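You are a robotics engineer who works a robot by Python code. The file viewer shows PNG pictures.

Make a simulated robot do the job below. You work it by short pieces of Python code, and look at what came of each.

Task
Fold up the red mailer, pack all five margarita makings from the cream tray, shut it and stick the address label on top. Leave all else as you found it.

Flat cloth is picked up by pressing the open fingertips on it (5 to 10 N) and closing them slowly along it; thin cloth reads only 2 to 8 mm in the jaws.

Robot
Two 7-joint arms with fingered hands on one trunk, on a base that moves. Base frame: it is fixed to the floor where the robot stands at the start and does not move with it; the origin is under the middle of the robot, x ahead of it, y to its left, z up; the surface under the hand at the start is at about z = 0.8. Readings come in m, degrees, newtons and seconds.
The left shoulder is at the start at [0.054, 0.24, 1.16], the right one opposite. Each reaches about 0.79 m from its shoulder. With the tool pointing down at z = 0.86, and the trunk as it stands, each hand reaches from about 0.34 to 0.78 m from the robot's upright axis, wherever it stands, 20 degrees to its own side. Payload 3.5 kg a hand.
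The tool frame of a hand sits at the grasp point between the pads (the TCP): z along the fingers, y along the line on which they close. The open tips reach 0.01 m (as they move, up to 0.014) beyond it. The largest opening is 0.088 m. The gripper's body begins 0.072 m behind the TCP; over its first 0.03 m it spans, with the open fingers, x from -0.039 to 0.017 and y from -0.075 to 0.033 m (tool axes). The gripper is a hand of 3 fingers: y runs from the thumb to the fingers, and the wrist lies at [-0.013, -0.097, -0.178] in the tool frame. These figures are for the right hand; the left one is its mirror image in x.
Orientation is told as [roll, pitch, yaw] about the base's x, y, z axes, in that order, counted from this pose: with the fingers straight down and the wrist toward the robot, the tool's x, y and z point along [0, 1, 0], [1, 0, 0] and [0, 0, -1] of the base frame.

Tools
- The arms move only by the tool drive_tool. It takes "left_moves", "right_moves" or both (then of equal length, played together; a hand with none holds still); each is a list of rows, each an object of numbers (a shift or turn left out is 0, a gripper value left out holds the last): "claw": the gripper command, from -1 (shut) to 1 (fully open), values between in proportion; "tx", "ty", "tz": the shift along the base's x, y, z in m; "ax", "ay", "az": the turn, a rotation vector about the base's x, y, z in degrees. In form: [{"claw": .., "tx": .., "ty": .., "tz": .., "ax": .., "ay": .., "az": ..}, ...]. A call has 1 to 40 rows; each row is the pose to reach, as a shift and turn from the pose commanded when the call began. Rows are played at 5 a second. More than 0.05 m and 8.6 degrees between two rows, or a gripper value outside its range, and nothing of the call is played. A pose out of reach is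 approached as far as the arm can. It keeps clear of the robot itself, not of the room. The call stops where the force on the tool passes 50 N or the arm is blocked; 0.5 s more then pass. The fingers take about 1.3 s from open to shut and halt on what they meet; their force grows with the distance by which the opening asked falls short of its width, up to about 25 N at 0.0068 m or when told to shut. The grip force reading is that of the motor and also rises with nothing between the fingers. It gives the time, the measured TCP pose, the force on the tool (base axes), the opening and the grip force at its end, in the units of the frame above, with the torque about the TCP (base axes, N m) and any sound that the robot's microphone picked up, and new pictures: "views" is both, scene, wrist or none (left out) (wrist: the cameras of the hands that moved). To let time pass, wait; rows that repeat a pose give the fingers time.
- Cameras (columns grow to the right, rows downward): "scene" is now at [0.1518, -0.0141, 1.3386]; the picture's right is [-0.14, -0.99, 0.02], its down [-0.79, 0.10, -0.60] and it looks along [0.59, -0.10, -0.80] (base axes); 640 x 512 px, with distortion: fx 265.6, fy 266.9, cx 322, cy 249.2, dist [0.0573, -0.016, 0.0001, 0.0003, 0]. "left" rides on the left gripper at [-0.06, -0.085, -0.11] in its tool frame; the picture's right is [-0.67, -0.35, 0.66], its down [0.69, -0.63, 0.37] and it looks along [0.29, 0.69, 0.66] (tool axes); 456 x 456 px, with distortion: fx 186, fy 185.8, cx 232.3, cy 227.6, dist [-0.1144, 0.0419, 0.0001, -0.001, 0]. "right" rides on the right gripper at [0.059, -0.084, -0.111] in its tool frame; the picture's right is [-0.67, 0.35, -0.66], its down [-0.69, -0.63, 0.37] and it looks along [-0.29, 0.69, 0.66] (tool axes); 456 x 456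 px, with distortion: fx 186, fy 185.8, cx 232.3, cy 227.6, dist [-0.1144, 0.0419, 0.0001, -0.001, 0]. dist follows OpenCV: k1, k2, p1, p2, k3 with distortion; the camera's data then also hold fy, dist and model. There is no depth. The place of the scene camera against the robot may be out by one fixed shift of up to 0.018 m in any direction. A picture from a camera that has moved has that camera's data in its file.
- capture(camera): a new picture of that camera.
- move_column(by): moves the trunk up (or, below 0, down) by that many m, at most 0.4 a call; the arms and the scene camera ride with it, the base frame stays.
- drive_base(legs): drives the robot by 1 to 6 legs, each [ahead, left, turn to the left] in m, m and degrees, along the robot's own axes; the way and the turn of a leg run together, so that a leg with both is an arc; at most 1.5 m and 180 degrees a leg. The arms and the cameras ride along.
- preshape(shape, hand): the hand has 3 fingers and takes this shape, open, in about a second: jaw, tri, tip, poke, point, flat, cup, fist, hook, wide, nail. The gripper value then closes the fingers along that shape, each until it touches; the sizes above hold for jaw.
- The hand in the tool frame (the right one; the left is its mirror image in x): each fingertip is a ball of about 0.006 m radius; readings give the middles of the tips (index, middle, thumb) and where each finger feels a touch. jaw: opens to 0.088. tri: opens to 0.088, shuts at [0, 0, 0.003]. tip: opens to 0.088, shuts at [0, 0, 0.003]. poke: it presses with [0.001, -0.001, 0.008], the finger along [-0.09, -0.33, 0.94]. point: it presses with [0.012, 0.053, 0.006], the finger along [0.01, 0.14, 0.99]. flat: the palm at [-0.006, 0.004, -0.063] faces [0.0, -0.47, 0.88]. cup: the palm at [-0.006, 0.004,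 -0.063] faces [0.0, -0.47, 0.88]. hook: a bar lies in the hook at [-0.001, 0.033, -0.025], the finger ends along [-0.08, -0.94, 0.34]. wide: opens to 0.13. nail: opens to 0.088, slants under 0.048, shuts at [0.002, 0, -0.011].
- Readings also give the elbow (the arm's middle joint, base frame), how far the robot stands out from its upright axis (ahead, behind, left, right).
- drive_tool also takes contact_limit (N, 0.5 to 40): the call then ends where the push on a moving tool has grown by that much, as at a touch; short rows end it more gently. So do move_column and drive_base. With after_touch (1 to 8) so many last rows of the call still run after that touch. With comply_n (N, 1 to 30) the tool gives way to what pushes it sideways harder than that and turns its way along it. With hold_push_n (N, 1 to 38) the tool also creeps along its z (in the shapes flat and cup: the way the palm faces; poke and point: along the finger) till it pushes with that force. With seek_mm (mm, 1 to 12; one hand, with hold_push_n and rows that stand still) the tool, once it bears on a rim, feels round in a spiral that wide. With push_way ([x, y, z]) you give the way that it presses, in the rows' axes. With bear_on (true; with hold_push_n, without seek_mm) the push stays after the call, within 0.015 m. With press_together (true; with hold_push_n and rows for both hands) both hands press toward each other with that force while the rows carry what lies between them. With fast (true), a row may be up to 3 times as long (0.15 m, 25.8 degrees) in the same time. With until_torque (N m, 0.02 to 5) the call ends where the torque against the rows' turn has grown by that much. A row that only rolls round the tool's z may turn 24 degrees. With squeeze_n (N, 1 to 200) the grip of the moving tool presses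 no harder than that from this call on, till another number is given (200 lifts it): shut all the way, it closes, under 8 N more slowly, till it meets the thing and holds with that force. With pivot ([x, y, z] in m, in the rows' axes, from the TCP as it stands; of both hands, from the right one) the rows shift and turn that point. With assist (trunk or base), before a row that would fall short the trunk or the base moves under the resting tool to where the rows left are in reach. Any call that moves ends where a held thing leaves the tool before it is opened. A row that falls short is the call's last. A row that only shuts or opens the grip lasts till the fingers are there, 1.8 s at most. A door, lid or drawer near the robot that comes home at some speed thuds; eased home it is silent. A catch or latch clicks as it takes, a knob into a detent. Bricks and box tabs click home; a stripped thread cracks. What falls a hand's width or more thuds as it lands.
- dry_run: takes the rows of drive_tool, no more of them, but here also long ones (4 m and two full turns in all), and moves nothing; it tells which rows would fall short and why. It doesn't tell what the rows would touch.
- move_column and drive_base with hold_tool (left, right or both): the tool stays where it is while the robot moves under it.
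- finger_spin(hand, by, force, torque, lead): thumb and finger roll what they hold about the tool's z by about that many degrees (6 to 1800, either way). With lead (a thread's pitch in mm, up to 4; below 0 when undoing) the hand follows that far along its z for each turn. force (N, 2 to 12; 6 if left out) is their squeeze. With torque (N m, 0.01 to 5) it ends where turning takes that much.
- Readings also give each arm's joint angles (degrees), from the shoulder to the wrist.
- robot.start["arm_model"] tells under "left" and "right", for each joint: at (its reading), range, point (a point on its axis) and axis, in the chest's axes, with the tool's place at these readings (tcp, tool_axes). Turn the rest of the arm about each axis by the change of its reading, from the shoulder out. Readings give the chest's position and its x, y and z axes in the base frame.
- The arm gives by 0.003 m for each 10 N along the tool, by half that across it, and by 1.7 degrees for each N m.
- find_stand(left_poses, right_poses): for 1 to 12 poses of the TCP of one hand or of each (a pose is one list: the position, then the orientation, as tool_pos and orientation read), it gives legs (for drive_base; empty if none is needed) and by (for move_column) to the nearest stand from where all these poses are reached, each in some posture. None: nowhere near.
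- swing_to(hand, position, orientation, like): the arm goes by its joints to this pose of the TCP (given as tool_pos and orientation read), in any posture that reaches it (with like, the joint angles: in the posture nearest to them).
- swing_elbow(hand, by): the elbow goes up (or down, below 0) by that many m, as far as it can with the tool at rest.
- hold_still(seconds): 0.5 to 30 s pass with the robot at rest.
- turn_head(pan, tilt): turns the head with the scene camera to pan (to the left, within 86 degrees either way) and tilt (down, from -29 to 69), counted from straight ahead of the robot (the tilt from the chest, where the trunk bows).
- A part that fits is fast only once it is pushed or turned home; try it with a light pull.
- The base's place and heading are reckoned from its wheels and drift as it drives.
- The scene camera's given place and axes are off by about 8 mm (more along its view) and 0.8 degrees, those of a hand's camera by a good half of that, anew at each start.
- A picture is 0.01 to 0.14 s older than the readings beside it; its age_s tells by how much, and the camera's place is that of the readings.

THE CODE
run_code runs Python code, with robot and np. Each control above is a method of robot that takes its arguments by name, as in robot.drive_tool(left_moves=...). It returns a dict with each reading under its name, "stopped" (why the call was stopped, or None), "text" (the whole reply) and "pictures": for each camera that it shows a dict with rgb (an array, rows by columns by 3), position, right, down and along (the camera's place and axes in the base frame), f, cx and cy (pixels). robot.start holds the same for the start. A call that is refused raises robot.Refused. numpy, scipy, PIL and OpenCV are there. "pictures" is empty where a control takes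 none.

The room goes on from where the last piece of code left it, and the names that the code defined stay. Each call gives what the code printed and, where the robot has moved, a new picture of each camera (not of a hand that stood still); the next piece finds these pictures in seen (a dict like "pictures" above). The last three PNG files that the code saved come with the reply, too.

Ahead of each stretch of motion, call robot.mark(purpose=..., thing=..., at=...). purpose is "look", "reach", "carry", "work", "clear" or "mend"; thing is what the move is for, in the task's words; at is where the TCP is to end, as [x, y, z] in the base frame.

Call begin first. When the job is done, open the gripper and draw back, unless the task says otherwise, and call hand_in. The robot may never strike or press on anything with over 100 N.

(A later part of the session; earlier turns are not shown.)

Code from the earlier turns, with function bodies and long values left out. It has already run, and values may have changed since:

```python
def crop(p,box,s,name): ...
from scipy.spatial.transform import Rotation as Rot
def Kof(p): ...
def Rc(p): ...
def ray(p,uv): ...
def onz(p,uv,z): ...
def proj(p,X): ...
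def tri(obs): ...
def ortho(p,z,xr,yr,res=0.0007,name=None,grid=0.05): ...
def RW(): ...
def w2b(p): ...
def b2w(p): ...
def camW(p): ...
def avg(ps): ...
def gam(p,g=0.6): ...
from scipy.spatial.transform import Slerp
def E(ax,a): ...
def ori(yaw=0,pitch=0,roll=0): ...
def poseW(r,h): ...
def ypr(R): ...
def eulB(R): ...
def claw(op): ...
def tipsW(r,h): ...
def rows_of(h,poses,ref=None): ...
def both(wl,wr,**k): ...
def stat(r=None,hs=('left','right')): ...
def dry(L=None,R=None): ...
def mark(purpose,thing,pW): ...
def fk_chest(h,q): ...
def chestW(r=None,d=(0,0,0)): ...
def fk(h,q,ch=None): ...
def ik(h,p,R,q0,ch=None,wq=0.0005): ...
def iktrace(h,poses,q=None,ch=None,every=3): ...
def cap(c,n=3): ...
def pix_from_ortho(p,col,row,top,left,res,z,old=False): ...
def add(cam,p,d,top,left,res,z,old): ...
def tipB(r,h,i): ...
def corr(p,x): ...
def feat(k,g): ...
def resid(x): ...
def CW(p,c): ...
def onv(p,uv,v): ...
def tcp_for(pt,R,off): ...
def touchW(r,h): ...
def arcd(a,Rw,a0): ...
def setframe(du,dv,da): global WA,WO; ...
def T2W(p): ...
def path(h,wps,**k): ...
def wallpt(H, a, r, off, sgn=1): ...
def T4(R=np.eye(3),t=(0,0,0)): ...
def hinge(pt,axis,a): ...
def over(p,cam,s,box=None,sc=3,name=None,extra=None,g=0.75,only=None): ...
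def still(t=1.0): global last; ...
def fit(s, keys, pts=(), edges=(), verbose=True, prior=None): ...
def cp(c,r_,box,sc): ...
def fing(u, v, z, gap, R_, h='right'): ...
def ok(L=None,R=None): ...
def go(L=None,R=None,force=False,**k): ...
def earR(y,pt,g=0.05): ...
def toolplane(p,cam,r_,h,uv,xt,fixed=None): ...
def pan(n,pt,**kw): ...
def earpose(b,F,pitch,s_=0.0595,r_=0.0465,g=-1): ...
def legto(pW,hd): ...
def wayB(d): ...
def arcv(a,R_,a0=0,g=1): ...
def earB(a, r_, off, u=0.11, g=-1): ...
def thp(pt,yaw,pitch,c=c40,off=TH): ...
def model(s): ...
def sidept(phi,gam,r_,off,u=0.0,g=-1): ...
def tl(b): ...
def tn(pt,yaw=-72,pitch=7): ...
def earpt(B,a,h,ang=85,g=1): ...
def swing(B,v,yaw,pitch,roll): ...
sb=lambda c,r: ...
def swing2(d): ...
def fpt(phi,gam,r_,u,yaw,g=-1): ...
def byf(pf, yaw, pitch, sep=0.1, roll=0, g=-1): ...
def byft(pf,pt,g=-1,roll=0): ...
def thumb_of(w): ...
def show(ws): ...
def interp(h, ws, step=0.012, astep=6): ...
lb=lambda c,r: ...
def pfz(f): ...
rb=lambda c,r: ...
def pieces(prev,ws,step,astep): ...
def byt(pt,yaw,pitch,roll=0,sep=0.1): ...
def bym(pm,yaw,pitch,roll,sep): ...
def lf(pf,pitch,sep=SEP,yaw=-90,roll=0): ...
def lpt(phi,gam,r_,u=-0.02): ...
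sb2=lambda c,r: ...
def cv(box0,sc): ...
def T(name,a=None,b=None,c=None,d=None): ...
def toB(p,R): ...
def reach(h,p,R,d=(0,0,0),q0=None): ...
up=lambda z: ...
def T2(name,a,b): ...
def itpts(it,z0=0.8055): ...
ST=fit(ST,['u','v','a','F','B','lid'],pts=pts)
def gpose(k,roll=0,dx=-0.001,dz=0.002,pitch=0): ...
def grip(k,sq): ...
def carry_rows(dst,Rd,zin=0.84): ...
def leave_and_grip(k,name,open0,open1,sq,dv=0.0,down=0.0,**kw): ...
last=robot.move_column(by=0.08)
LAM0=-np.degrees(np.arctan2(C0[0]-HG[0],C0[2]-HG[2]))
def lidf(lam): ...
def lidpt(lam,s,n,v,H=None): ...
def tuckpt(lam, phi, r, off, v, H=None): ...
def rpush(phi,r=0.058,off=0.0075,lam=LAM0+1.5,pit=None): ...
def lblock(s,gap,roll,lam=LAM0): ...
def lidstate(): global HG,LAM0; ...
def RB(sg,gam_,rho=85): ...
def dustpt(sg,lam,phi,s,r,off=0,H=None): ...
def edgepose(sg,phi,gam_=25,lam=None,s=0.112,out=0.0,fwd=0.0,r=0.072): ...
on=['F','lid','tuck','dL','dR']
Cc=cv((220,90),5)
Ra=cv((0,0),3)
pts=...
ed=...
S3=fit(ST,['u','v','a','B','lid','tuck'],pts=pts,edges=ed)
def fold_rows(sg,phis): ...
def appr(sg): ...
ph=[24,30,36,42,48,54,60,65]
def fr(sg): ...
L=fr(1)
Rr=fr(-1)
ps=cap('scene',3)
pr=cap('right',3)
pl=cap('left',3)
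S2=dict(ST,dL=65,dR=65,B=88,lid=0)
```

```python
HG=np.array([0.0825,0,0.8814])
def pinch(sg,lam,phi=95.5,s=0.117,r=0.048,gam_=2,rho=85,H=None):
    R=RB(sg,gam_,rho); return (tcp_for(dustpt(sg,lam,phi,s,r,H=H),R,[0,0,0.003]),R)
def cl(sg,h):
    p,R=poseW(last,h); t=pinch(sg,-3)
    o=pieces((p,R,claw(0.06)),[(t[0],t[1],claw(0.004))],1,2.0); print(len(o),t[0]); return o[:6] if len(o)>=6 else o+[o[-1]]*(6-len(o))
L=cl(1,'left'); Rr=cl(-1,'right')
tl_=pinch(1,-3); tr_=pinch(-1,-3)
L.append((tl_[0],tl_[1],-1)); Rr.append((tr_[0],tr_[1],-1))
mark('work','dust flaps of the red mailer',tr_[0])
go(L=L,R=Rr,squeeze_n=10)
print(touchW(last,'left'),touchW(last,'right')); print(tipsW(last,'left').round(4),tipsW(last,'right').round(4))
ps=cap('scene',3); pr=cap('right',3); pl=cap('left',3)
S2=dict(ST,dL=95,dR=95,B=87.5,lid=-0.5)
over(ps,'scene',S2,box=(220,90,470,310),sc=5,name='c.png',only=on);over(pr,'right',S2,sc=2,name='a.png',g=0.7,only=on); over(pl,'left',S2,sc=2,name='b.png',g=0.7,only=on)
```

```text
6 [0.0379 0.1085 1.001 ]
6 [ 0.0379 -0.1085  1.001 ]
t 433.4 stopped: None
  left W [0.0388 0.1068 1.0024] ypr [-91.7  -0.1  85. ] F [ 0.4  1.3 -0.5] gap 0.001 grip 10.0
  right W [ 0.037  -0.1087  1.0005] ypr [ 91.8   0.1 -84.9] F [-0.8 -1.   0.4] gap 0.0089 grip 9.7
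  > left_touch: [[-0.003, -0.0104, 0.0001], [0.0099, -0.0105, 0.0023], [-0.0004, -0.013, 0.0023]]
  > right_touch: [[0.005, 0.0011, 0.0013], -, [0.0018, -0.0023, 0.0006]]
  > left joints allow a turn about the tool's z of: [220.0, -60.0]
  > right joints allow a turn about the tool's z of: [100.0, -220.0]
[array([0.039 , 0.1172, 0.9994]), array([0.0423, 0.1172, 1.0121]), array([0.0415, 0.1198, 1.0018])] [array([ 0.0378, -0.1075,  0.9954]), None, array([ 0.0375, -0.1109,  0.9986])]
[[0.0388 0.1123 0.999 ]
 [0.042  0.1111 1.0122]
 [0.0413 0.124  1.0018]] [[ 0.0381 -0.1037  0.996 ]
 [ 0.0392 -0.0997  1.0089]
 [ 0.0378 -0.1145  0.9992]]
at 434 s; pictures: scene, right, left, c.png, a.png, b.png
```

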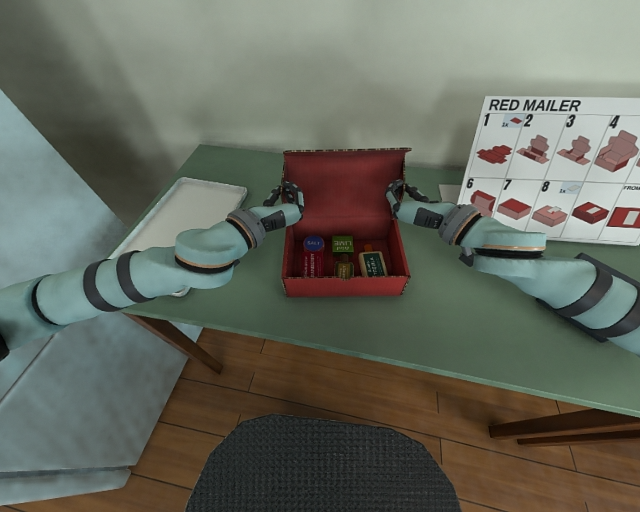

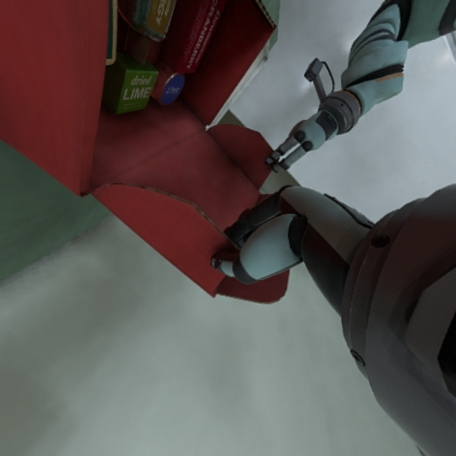

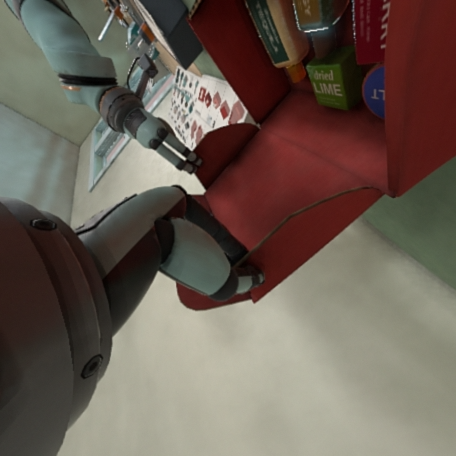

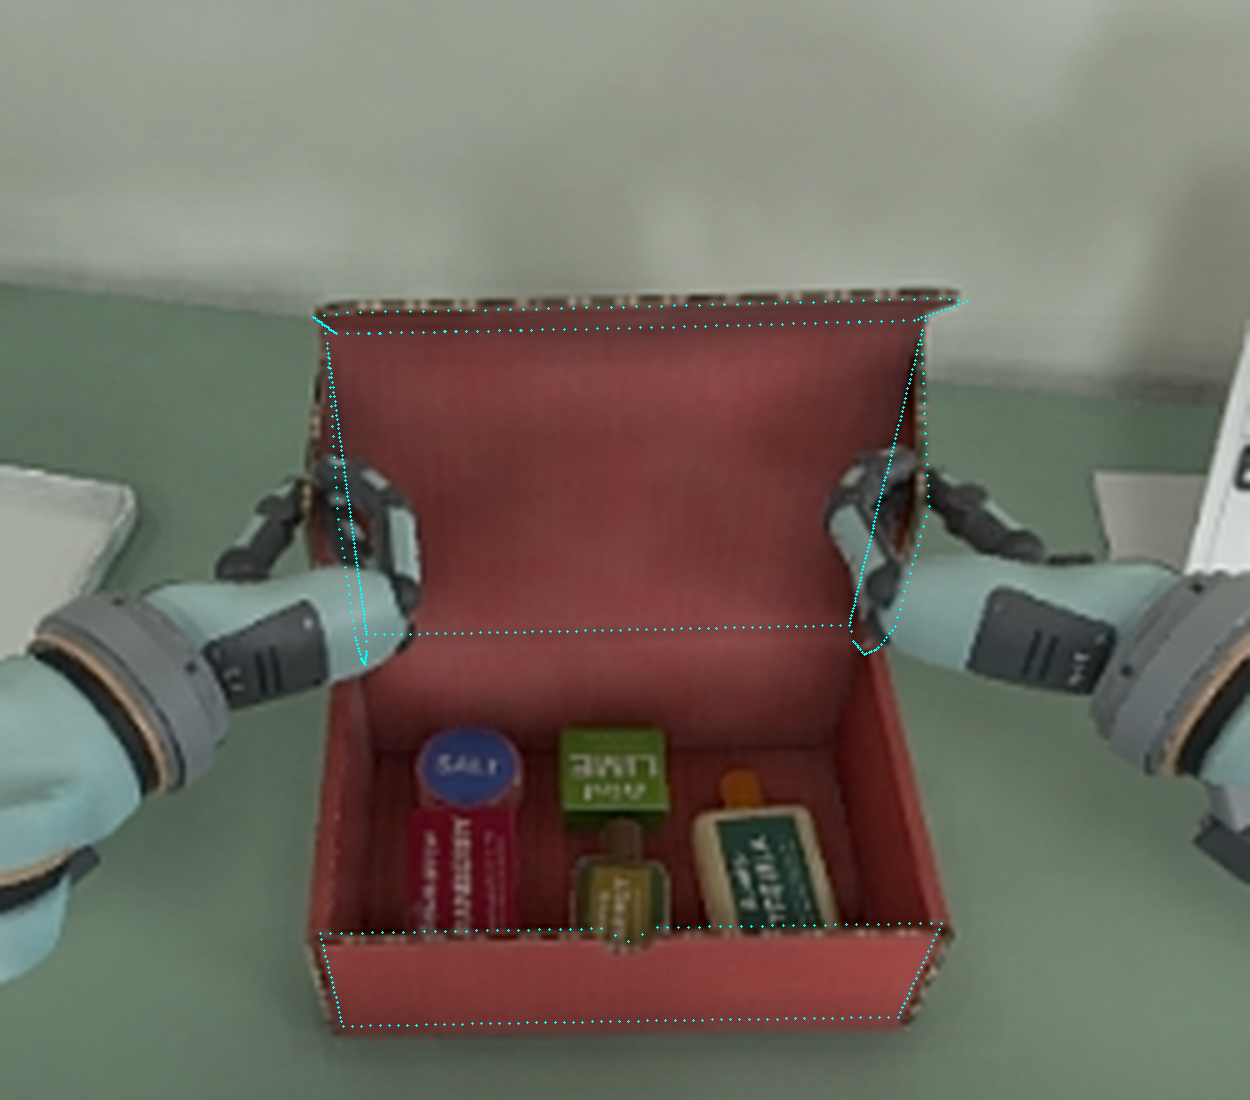

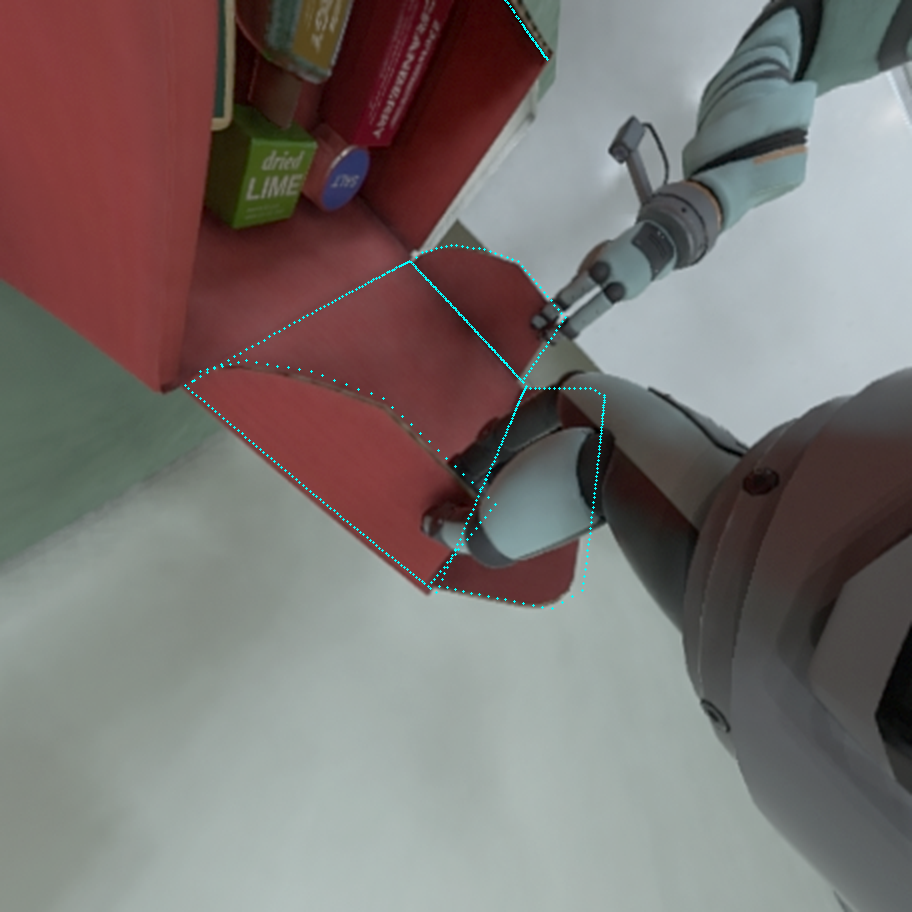

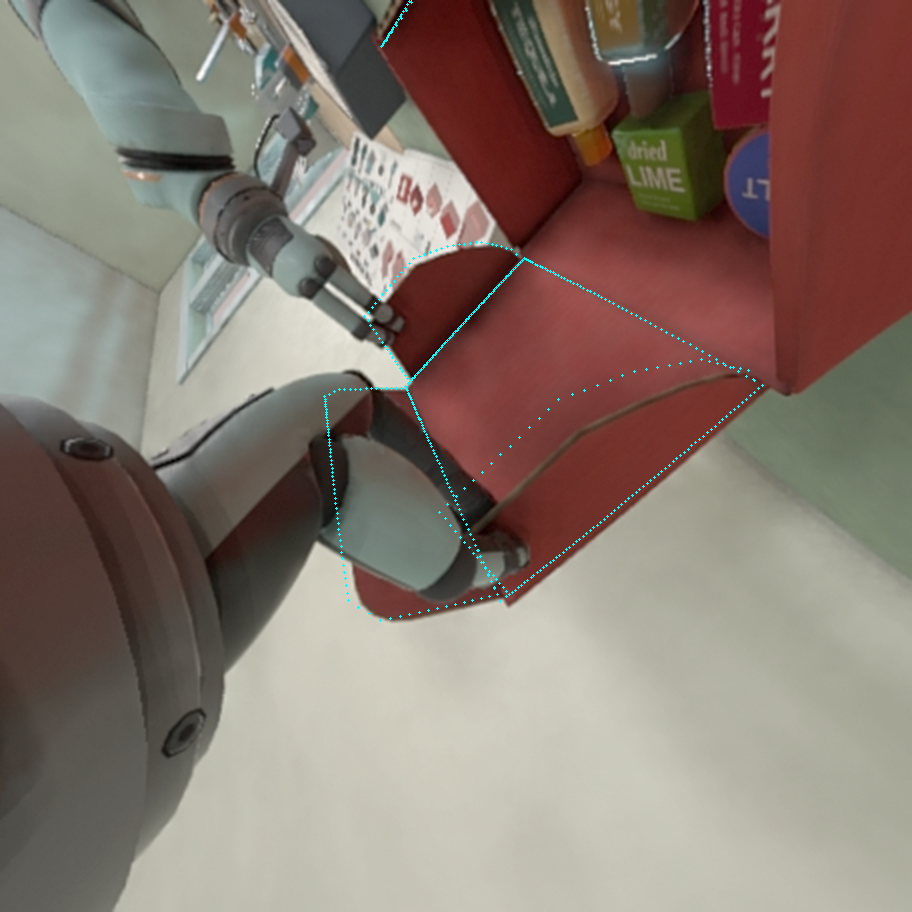

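```python
def pull_rows(h,sg,Pp,vt,dl,H0=np.array([0.084,0,0.8814])):
    p,R=poseW(last,h); off=R.T@(Pp-p); d=Pp-H0; rad=np.hypot(d[0],d[2]); a0=np.degrees(np.arctan2(-d[0],d[2])); out=[]
    for i,x in enumerate(dl):
        H=H0-np.array([np.interp(x,[0,10],[0,0.0045]),0,0]); a=np.radians(a0+x)
        P=np.array([H[0]-rad*np.sin(a),Pp[1]+(vt-Pp[1])*min(1,(i+1)/3),H[2]+rad*np.cos(a)])
        Rn=RB(sg,np.interp(i,[0,4],[2,-1]),np.interp(x,[0,56],[85,82])); out.append((P-Rn@off,Rn))
    return out
dl=[0.3,1,2.5,5,8.5,12.5,17,22,27,32,37,42,47,51,54,56]
L=pull_rows('left',1,np.array([0.041,0.1185,1.003]),0.1078,dl); Rr=pull_rows('right',-1,np.array([0.0377,-0.1092,0.998]),-0.1078,dl)
print(L[-1][0],Rr[-1][0]); iktrace('left',L,every=8); iktrace('right',Rr,every=8)
mark('work','lid of the red mailer',Rr[-1][0])
go(L=L,R=Rr)
print(touchW(last,'left'),touchW(last,'right'))
ps=cap('scene',3); pr=cap('right',3); pl=cap('left',3)
S2=dict(ST,dL=95,dR=95,B=90,lid=53)
over(ps,'scene',S2,box=(220,120,470,340),sc=5,name='c.png',only=on);over(pr,'right',S2,sc=2,name='a.png',g=0.7,only=on); over(pl,'left',S2,sc=2,name='b.png',g=0.7,only=on)
```

```text
[-0.047   0.096   0.9133] [-0.0436 -0.1072  0.9107]
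   left 0 [0.038 0.103 1.002] [ 40.  53. -49. 125.  -4. -44.  -1.] err 0.0 0.0 elbow [-0.23  0.48  1.01]
   left 8 [-0.016  0.096  0.97 ] [ 32.  48. -52. 132. -10. -54.  -0.] err 0.0 0.0 elbow [-0.26  0.47  0.97]
   left 15 [-0.047  0.096  0.913] [ 23.  45. -55. 129. -24. -50.   3.] err 0.0 0.0 elbow [-0.3   0.47  0.95]
   right 0 [ 0.036 -0.108  1.   ] [ 39.  55. -43. 116.  14. -17. -31.] err 0.0 0.0 elbow [-0.34 -0.42  1.02]
   right 8 [-0.015 -0.107  0.967] [ 25.  51. -38. 124.   8. -23. -31.] err 0.0 0.0 elbow [-0.39 -0.41  0.98]
   right 15 [-0.044 -0.107  0.911] [ 16.  48. -38. 122.  -0. -17. -34.] err 0.0 0.0 elbow [-0.43 -0.4   0.95]
t 437.2 stopped: None
  left W [-0.0476  0.0967  0.9117] ypr [-89.    0.2  82.1] F [0.3 2.5 2.4] gap 0.0001 grip 9.7
  right W [-0.0451 -0.1065  0.9127] ypr [ 89.    0.2 -82.4] F [-1.9 -2.   0.1] gap 0.0044 grip 9.8
  > left_touch: [[-0.0073, -0.0089, 0.0007], [0.0083, -0.0097, 0.0015], [0.0004, -0.013, 0.0027]]
  > right_touch: [[0.0052, 0.0026, 0.0022], [-0.0077, -0.0005, 0.0019], [0.001, -0.0024, 0.0011]]
  > left joints allow a turn about the tool's z of: [200.0, -30.0]
  > right joints allow a turn about the tool's z of: [100.0, -200.0]
[array([-0.048 ,  0.1055,  0.9043]), array([-0.0451,  0.1064,  0.9197]), array([-0.0451,  0.1097,  0.9117])] [array([-0.0435, -0.1039,  0.9073]), array([-0.0422, -0.1071,  0.9201]), array([-0.0442, -0.1089,  0.9116])]
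at 437 s; pictures: scene, right, left, c.png, a.png, b.png
```

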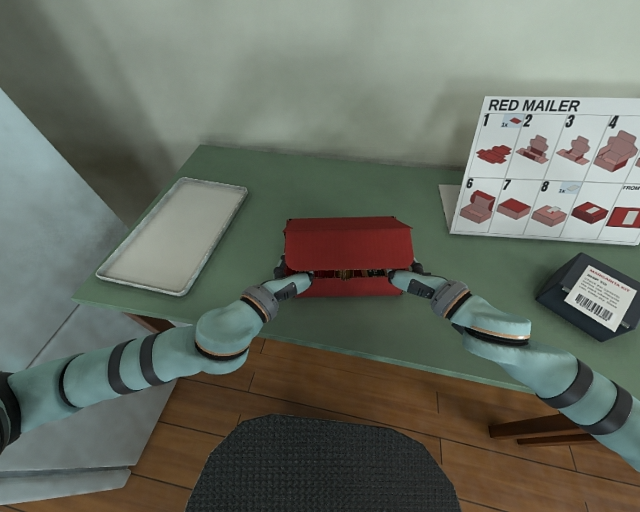

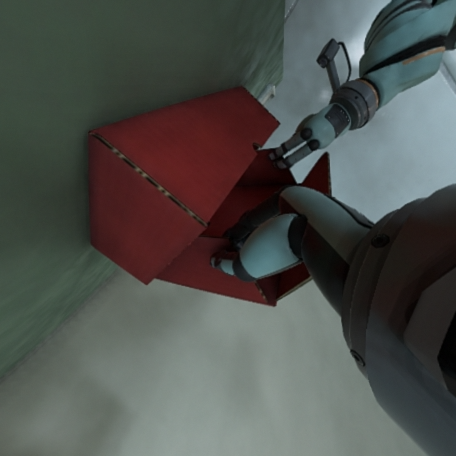

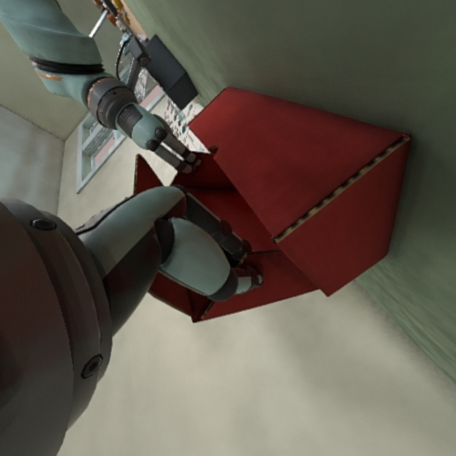

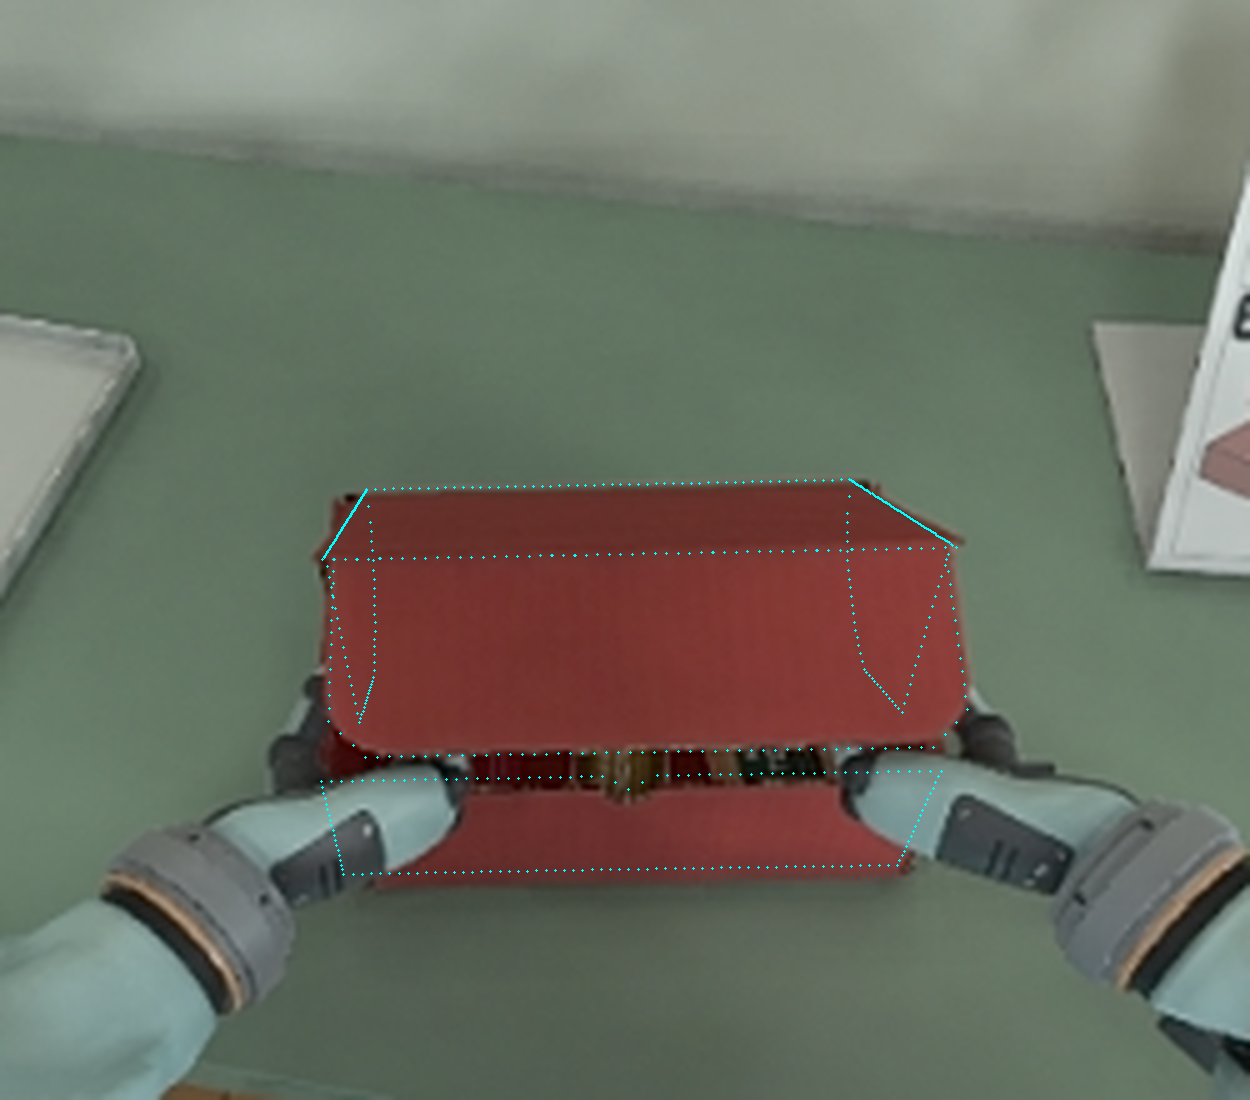

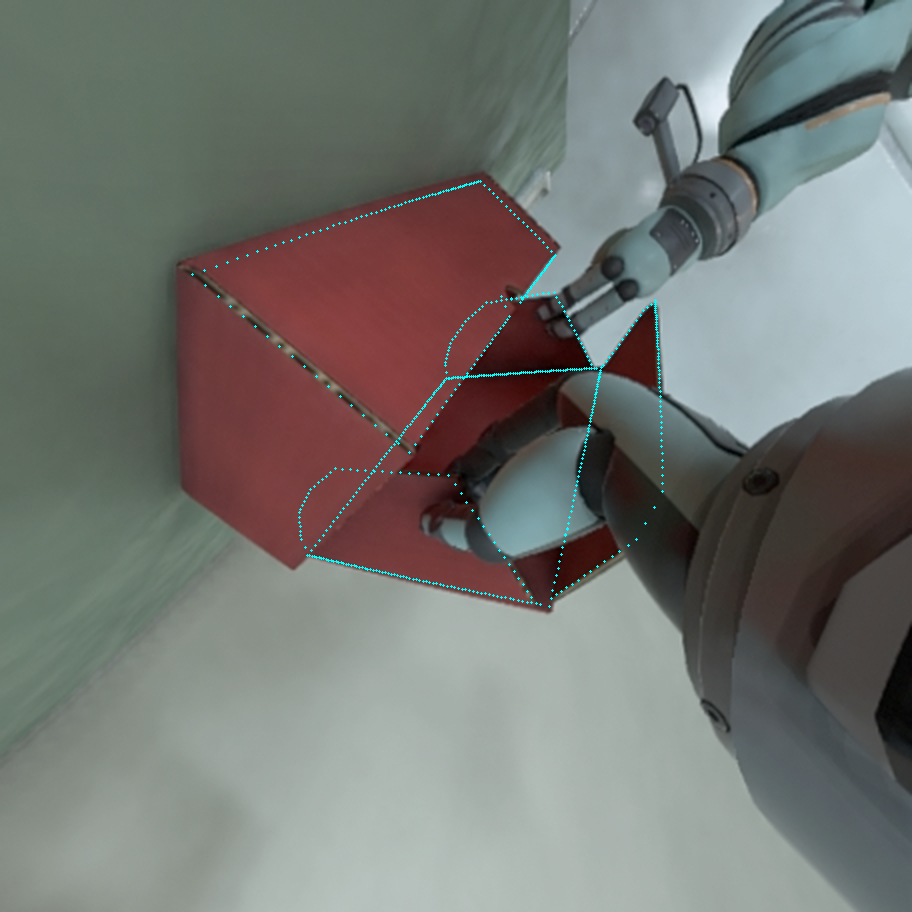

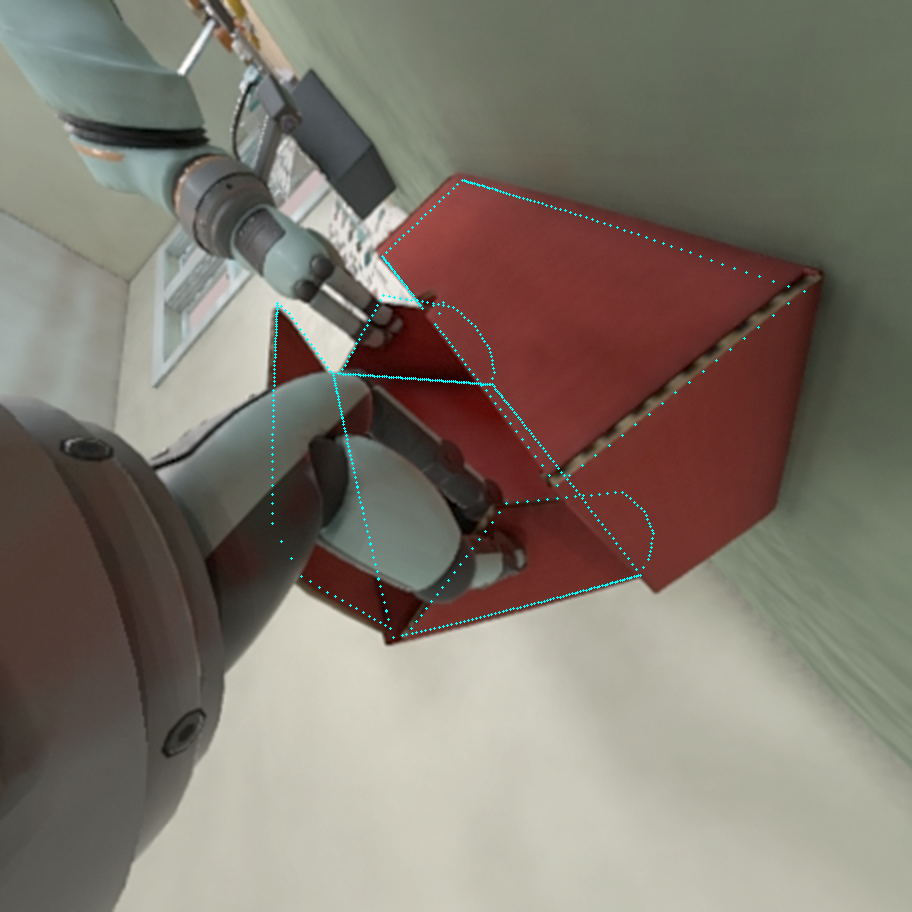

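```python
setframe(-0.0015,0.0005,0); ST.update(dL=92,dR=92,B=90,lid=52.5,tuck=54,F=90); lidstate()
def hand_spheres(h,gap):
    m=1 if h=='right' else -1; t=(gap+0.011)/2; k=0.034+0.14*gap+0.003
    S=[((0.005,t,0.003),0.006),((-0.009,t,0.003),0.006),((0,-t,0.002),0.0065),((0.009,(t+k)/2+0.003,-0.012),0.007),((-0.012,(t+k)/2+0.003,-0.012),0.007),
       ((0.013,k,-0.03),0.008),((-0.016,k+0.003,-0.03),0.008),((0.011,0.024,-0.063),0.009),((-0.016,0.026,-0.063),0.009),((0,-(t+0.036)/2-0.002,-0.02),0.008),((0,-0.033,-0.05),0.014),
       ((-0.004,0.0,-0.08),0.018),((-0.01,-0.03,-0.095),0.024),((-0.012,-0.055,-0.125),0.04),((-0.013,-0.097,-0.178),0.05),((0.059,-0.084,-0.111),0.02)]
    return np.array([[m*p[0],p[1],p[2]] for p,r in S]),np.array([r for p,r in S])
def cloud(s,names=('F','B','lid','tuck','dL','dR','SL','SR','TL','TR')):
    M=model(s); P=[];N=[]
    for n in names:
        V=M[n]; c=V.mean(0)
        for i in range(len(V)):
            a,b=V[i],V[(i+1)%len(V)]
            for f in np.linspace(0,1,max(2,int(np.linalg.norm(a-b)/0.004))):
                e=a+(b-a)*f
                for g in np.linspace(0,1,max(2,int(np.linalg.norm(e-c)/0.004))): P.append(c+(e-c)*g); N.append(n)
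    from scipy.spatial import cKDTree
    return cKDTree(np.array(P)),N
def clear(h,rows,s,gap0):
    tr,N=cloud(s); g=gap0; out=[]
    for w in rows:
        if len(w)>2 and w[2] is not None: g=(w[2]+1)/2*0.088
        P,r=hand_spheres(h,g); X=w[0]+P@w[1].T; d,i=tr.query(X); d=d-r-0.0014; j=d.argmin(); out.append('%d:%s/%d'%(round(d[j]*1000),N[i[j]],j))
    print(h,' '.join(out))
GP=0.06; TH=np.array([0,-0.036,0.002]); FM=np.array([-0.002,0.0355,0.003])
def corner(lam,phi,r=0.05,tgap=0.0,fgap=0.0,v=0.0,H=None,yaw=0):
    T=tuckpt(lam,phi,r,0.0076+tgap,v,H); e1,nn=lidf(lam); H_=HG if H is None else H
    from scipy.optimize import brentq
    f=lambda p: -(T+ori(yaw,p)@(FM-TH)-H_)@nn-0.0075-fgap
    pit=brentq(f,-35,70); R=ori(yaw,pit); return (T-R@TH,R,claw(GP))
for lam,phi in ((52.5,54),(54,70),(55,90),(56,109),(62,109),(67,109)):
    w=corner(lam,phi); e1,nn=lidf(lam); print(lam,phi,w[0].round(3),ypr(w[1]).round(0),'finger s',round((w[0]+w[1]@FM-HG)@e1,3),'thumb',(w[0]+w[1]@TH).round(3),'tip',tuckpt(lam,phi,0.072,0,0).round(4))
pR,RR=poseW(last,'right'); c0=corner(52.5,54,r=0.047,tgap=0.004,fgap=0.001)
sl=Slerp([0,1],Rot.from_matrix([RR,c0[1]])); S_=lambda f: sl(f).as_matrix()
Rr=[(pR+[-0.001,-0.001,0],RR,claw(0.02)),(pR+[-0.006,-0.003,0],RR,claw(0.03))]
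Rr+=path('right',[(pR+[-0.04,-0.008,0.001],RR,claw(0.03)),(np.array([-0.125,-0.16,0.925]),S_(0.15),claw(0.03)),(np.array([-0.14,-0.15,0.985]),S_(0.45),claw(0.045)),(np.array([-0.09,-0.05,1.02]),S_(0.85),claw(GP)),(c0[0]+up(0.02),c0[1],claw(GP)),c0],start=Rr[-1][:2],step=0.03,astep=7.5)
print(len(Rr)); clear('right',Rr,ST,0.01); iktrace('right',Rr,every=4); print(ok(R=Rr))
```

```text
frame [0.5611 0.1476 0.    ] 3.954955783238656
hinge [0.079  0.     0.8815] lam 52.5
52.5 54 [-0.057  0.     0.971] [0. 1. 0.] finger s 0.133 thumb [-0.093  0.     0.968] tip [-0.1122  0.      0.9548]
54 70 [-0.056  0.     0.959] [ 0. 11.  0.] finger s 0.129 thumb [-0.091  0.     0.95 ] tip [-0.1053  0.      0.9318]
55 90 [-0.049  0.     0.947] [ 0. 19.  0.] finger s 0.119 thumb [-0.082  0.     0.933] tip [-0.0884  0.      0.9109]
56 109 [-0.036  0.     0.935] [ 0. 20.  0.] finger s 0.102 thumb [-0.069  0.     0.921] tip [-0.0673  0.      0.8981]
62 109 [-0.041  0.     0.923] [ 0. 26.  0.] finger s 0.102 thumb [-0.072  0.     0.906] tip [-0.0682  0.      0.8827]
67 109 [-0.044  0.     0.913] [ 0. 31.  0.] finger s 0.102 thumb [-0.074  0.     0.892] tip [-0.0678  0.      0.8698]
20
right 5:dR/2 8:tuck/8 13:dR/0 9:tuck/6 14:tuck/6 20:tuck/4 21:tuck/4 21:tuck/3 27:tuck/0 32:tuck/0 34:tuck/0 38:tuck/0 42:tuck/0 44:tuck/0 43:tuck/0 40:tuck/0 32:tuck/0 23:lid/0 12:lid/0 1:lid/0
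   right 0 [-0.045 -0.108  0.913] [ 16.  48. -38. 123.  -1. -17. -34.] err 0.0 0.0 elbow [-0.43 -0.4   0.95]
   right 4 [-0.116 -0.149  0.92 ] [ -3.  51. -28. 137.   1. -23. -28.] err 0.0 0.0 elbow [-0.52 -0.41  0.96]
   right 8 [-0.139 -0.154  0.97 ] [ -9. -15.   0. 143.  49. -74. -70.] err 0.0411 4.6 elbow [-0.52 -0.1   0.87]
   right 12 [-0.126 -0.117  1.007] [  21.  -22.  -13.  143.   22. -129.    1.] err 0.0231 4.4 elbow [-0.39 -0.07  0.9 ]
   right 16 [-0.078 -0.032  1.017] [  39.  -22.  -14.  125.   42. -161.   63.] err 0.0 0.0 elbow [-0.32 -0.06  0.93]
   right 19 [-0.055  0.     0.973] [  40.  -19.  -15.  113.   42. -152.   75.] err 0.0 0.0 elbow [-0.31 -0.08  0.93]
DRY: right hand would fall short: row 7, 8, 9, 10, 11, 12, 13, 14, 15, 16, 17, 18, 19, 20 (row 7: joint 4 at its end (1 is at the shoulder); short by 0.005 m and 3.0 degrees; another posture of the arm reaches the last pose; with assist the robot looks for a place from which the rows are in reach)
right fingertips at the last pose, as now bent (base frame): [[0.511, 0.149, 0.968], [0.512, 0.136, 0.969], [0.501, 0.146, 0.97]]
False
at 437 s; pictures: scene
```

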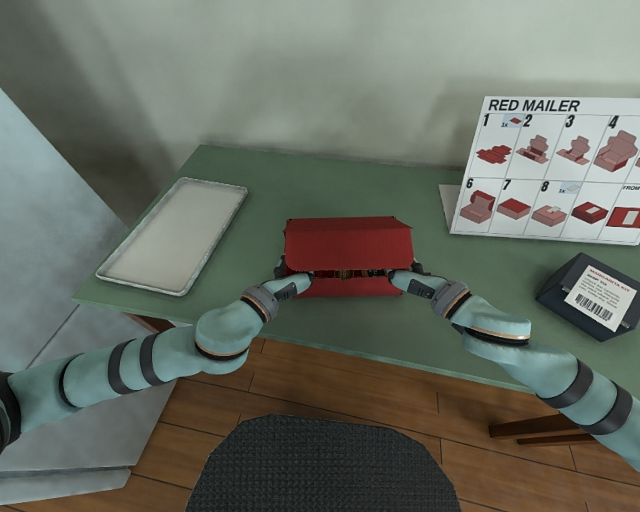

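```python
YW=15
c0=corner(52.5,54,r=0.047,tgap=0.004,fgap=0.001,yaw=YW)
Rr=[(pR+[-0.001,-0.001,0],RR,claw(0.02)),(pR+[-0.006,-0.003,0],RR,claw(0.03))]
Rr+=path('right',[(pR+[-0.038,-0.008,0.001],RR,claw(0.03)),(np.array([-0.095,-0.175,0.915]),ori(88,0,-72),claw(0.03)),(np.array([-0.08,-0.185,0.965]),ori(80,0,-45),claw(0.03)),(np.array([-0.06,-0.13,1.01]),ori(58,0,-18),claw(0.045)),(np.array([-0.055,-0.03,1.01]),ori(24,0,-2),claw(GP)),(c0[0]+up(0.015),c0[1],claw(GP)),c0],start=Rr[-1][:2],step=0.03,astep=7.5)
print(len(Rr)); clear('right',Rr,ST,0.01); q=iktrace('right',Rr,every=3); print(ok(R=Rr))
iktrace('right',[corner(l,p,yaw=YW) for l,p in ((54,70),(55,90),(56,109),(62,109),(67,109))],q=q,every=1)
```

```text
24
right 5:dR/2 8:tuck/8 13:tuck/8 11:tuck/6 12:tuck/6 23:tuck/6 19:tuck/6 19:tuck/6 22:tuck/5 25:tuck/5 27:tuck/3 26:tuck/3 25:lid/0 22:lid/0 23:lid/0 23:tuck/0 24:tuck/0 26:tuck/0 27:tuck/0 28:tuck/0 29:tuck/0 21:tuck/0 9:lid/0 0:lid/0
   right 0 [-0.045 -0.108  0.913] [ 16.  48. -38. 123.  -1. -17. -34.] err 0.0 0.0 elbow [-0.43 -0.4   0.95]
   right 3 [-0.085 -0.121  0.914] [  8.  52. -36. 130.  -1. -18. -33.] err 0.0 0.0 elbow [-0.47 -0.41  0.96]
   right 6 [-0.093 -0.179  0.922] [ 13.  71. -34. 134.  19. -23. -21.] err 0.0 0.0 elbow [-0.46 -0.47  1.05]
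   right 9 [-0.081 -0.185  0.964] [ 38.  82. -42. 136.  58. -39. -14.] err 0.0 0.0 elbow [-0.4  -0.48  1.13]
   right 12 [-0.067 -0.163  0.997] [ 55.  76. -46. 132.  78. -60.   7.] err 0.0 0.0 elbow [-0.34 -0.46  1.14]
   right 15 [-0.059 -0.121  1.01 ] [ 69.  66. -52. 126.  87. -75.  33.] err 0.0 0.0 elbow [-0.28 -0.43  1.15]
   right 18 [-0.056 -0.069  1.01 ] [ 76.  56. -57. 124.  84. -87.  66.] err 0.0 0.0 elbow [-0.24 -0.39  1.15]
   right 21 [-0.056 -0.     1.   ] [ 84.  43. -65. 118.  85. -98.  98.] err 0.0 0.0 elbow [-0.19 -0.32  1.15]
   right 23 [-0.057  0.009  0.974] [ 82.  40. -68. 117.  81. -99. 103.] err 0.0 0.0 elbow [-0.19 -0.31  1.14]
True
   right 0 [-0.058  0.009  0.96 ] [ 75.  41. -70. 125.  59. -99. 109.] err 0.0 0.0 elbow [-0.2  -0.32  1.1 ]
   right 1 [-0.05   0.009  0.948] [ 71.  41. -73. 127.  43. -96. 111.] err 0.0 0.0 elbow [-0.21 -0.33  1.08]
   right 2 [-0.037  0.008  0.936] [ 70.  40. -74. 123.  39. -92. 109.] err 0.0 0.0 elbow [-0.21 -0.33  1.08]
   right 3 [-0.042  0.008  0.924] [ 66.  40. -77. 125.  28. -91. 112.] err 0.0 0.0 elbow [-0.22 -0.33  1.06]
   right 4 [-0.045  0.008  0.913] [ 63.  40. -80. 124.  18. -90. 115.] err 0.0 0.0 elbow [-0.23 -0.34  1.04]
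at 437 s; pictures: scene
```

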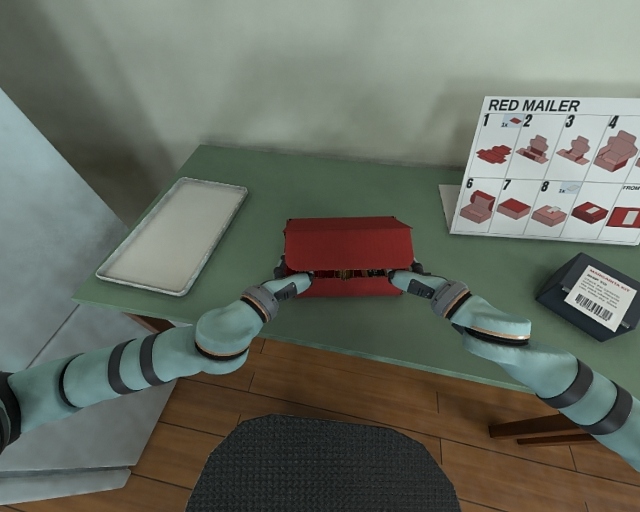

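```python
mark('reach','lid and tuck flap of the red mailer',Rr[-1][0])
go(R=Rr,squeeze_n=200); stat(hs=('left',))
print(touchW(last,'right'),tipsW(last,'right').round(4))
pL,RL=poseW(last,'left')
Rb=ori(-86,0,3)
IDX_L=np.array([-0.005,0.0355,0.003])
stop=tcp_for([0.079+0.0014+0.006+0.003,-0.033,0.864],Rb,IDX_L)
L=[(pL+[-0.001,0.003,0],RL,claw(0.02)),(pL+[-0.006,0.010,0],RL,claw(0.03))]
L+=path('left',[(pL+[-0.038,0.018,0.001],RL,claw(0.03)),(np.array([-0.093,0.175,0.915]),ori(-88,0,74),claw(0.03)),(np.array([-0.04,0.2,0.935]),ori(-88,0,48),claw(0.035)),(np.array([0.06,0.18,0.935]),ori(-87,0,22),claw(0.05)),(np.array([0.112,0.08,0.92]),ori(-86,0,7),claw(GP)),(stop+[0.012,0.008,0.02],Rb,claw(GP)),(stop,Rb,claw(GP))],start=L[-1][:2],step=0.033,astep=7.5)
print(len(L),stop); clear('left',L,ST,0.01); iktrace('left',L,every=4); print(ok(L=L))
```

```text
t 443.3 stopped: None
  right W [-0.0557  0.0106  0.9714] ypr [15.3 -2.   0.4] F [0.8 0.  1. ] gap 0.0592 grip 0.1
  > left_touch: [[-0.0064, -0.0082, 0.0009], [0.0091, -0.0095, 0.0006], [-0.0006, -0.0125, 0.0026]]
  > right_touch: [[0.0043, 0.0328, 0.0081], -, -]
  > right joints allow a turn about the tool's z of: [80.0, -140.0]
t 443.3 stopped: None
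  left W [-0.0454  0.0963  0.9116] ypr [-89.    0.2  82. ] F [ 0.3  2.7 -0.1] gap 0.0001 grip 9.8
  > left_touch: [[-0.0064, -0.0082, 0.0009], [0.0091, -0.0095, 0.0006], [-0.0006, -0.0125, 0.0026]]
  > right_touch: [[0.0043, 0.0328, 0.0081], -, -]
  > right joints allow a turn about the tool's z of: [80.0, -140.0]
[array([-0.0255,  0.0234,  0.9622]), None, None] [[-0.0219  0.0258  0.9662]
 [-0.0188  0.0111  0.9671]
 [-0.0911  0.001   0.9704]]
19 [0.0917 0.0028 0.8673]
left -4:dL/2 8:dL/2 15:tuck/6 10:tuck/6 22:tuck/6 24:tuck/6 31:tuck/6 36:tuck/6 30:dL/6 28:dL/5 26:dL/5 30:lid/3 32:dL/0 39:lid/0 40:lid/0 33:lid/0 21:lid/0 8:B/3 -2:B/3
   left 0 [-0.046  0.099  0.912] [ 22.  45. -55. 129. -24. -49.   2.] err 0.0 0.0 elbow [-0.3   0.47  0.94]
   left 4 [-0.093  0.172  0.915] [ 12.  61. -50. 142. -21. -48.   8.] err 0.0 0.0 elbow [-0.35  0.54  1.  ]
   left 8 [-0.029  0.199  0.935] [ 16.  43. -10. 133.  69. -77. -30.] err 0.0 0.0 elbow [-0.32  0.48  0.94]
   left 12 [0.084 0.156 0.933] [ 49.  38. -21.  90.  96. -92. -23.] err 0.0 0.0 elbow [-0.18  0.41  1.01]
   left 16 [0.107 0.021 0.896] [ 66.  18. -29.  57.  93. -89. -24.] err 0.0 0.0 elbow [-0.14  0.28  1.04]
   left 18 [0.092 0.003 0.867] [ 64.  15. -30.  56.  90. -85. -25.] err 0.0 0.0 elbow [-0.14  0.27  1.02]
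True
at 443 s; pictures: scene, right
```

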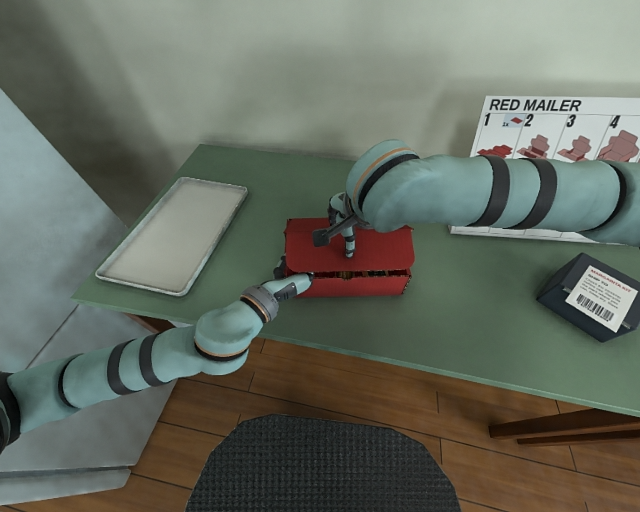

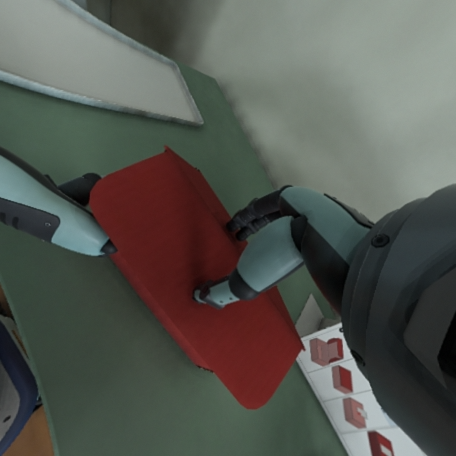

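```python
stop=stop+[0.003,0,0]
L=[(pL+[-0.001,0.003,0],RL,claw(0.02)),(pL+[-0.006,0.010,0],RL,claw(0.03))]
L+=path('left',[(pL+[-0.038,0.018,0.001],RL,claw(0.03)),(np.array([-0.088,0.172,0.915]),ori(-88,0,73),claw(0.03)),(np.array([-0.04,0.2,0.935]),ori(-88,0,48),claw(0.035)),(np.array([0.06,0.18,0.935]),ori(-87,0,22),claw(0.05)),(np.array([0.112,0.08,0.92]),ori(-86,0,7),claw(GP)),(stop+[0.012,0.008,0.02],Rb,claw(GP)),(stop,Rb,claw(GP))],start=L[-1][:2],step=0.033,astep=7.5)
mark('reach','back wall of the red mailer',stop)
go(L=L,squeeze_n=200); stat(hs=('right',))
print(touchW(last,'left'),tipsW(last,'left').round(4),touchW(last,'right'))
ps=cap('scene',3); pr=cap('right',3); pl=cap('left',3)
over(ps,'scene',ST,box=(220,120,470,340),sc=5,name='c.png',only=on);over(pr,'right',ST,sc=2,name='a.png',g=0.7,only=on); over(pl,'left',ST,sc=2,name='b.png',g=0.7,only=on)
```

```text
t 447.6 stopped: None
  left W [0.0941 0.0024 0.8673] ypr [-86.  -0.   3.] F [-0.4  0.2 -0.1] gap 0.0593 grip 0.0
  > right_touch: [[0.0052, 0.0284, 0.0068], -, -]
  > left joints allow a turn about the tool's z of: [20.0, -50.0]
t 447.6 stopped: None
  right W [-0.0547  0.0094  0.9708] ypr [15.3 -2.   0.5] F [0.7 0.5 0.8] gap 0.0543 grip 0.5
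  > right_touch: [[0.0052, 0.0284, 0.0068], -, -]
  > left joints allow a turn about the tool's z of: [20.0, -50.0]
None [[ 0.0917 -0.0335  0.8638]
 [ 0.1063 -0.0325  0.8642]
 [ 0.0918  0.0384  0.8639]] [array([-0.0289,  0.022 ,  0.9631]), None, None]
at 448 s; pictures: scene, right, left, c.png, a.png, b.png
```

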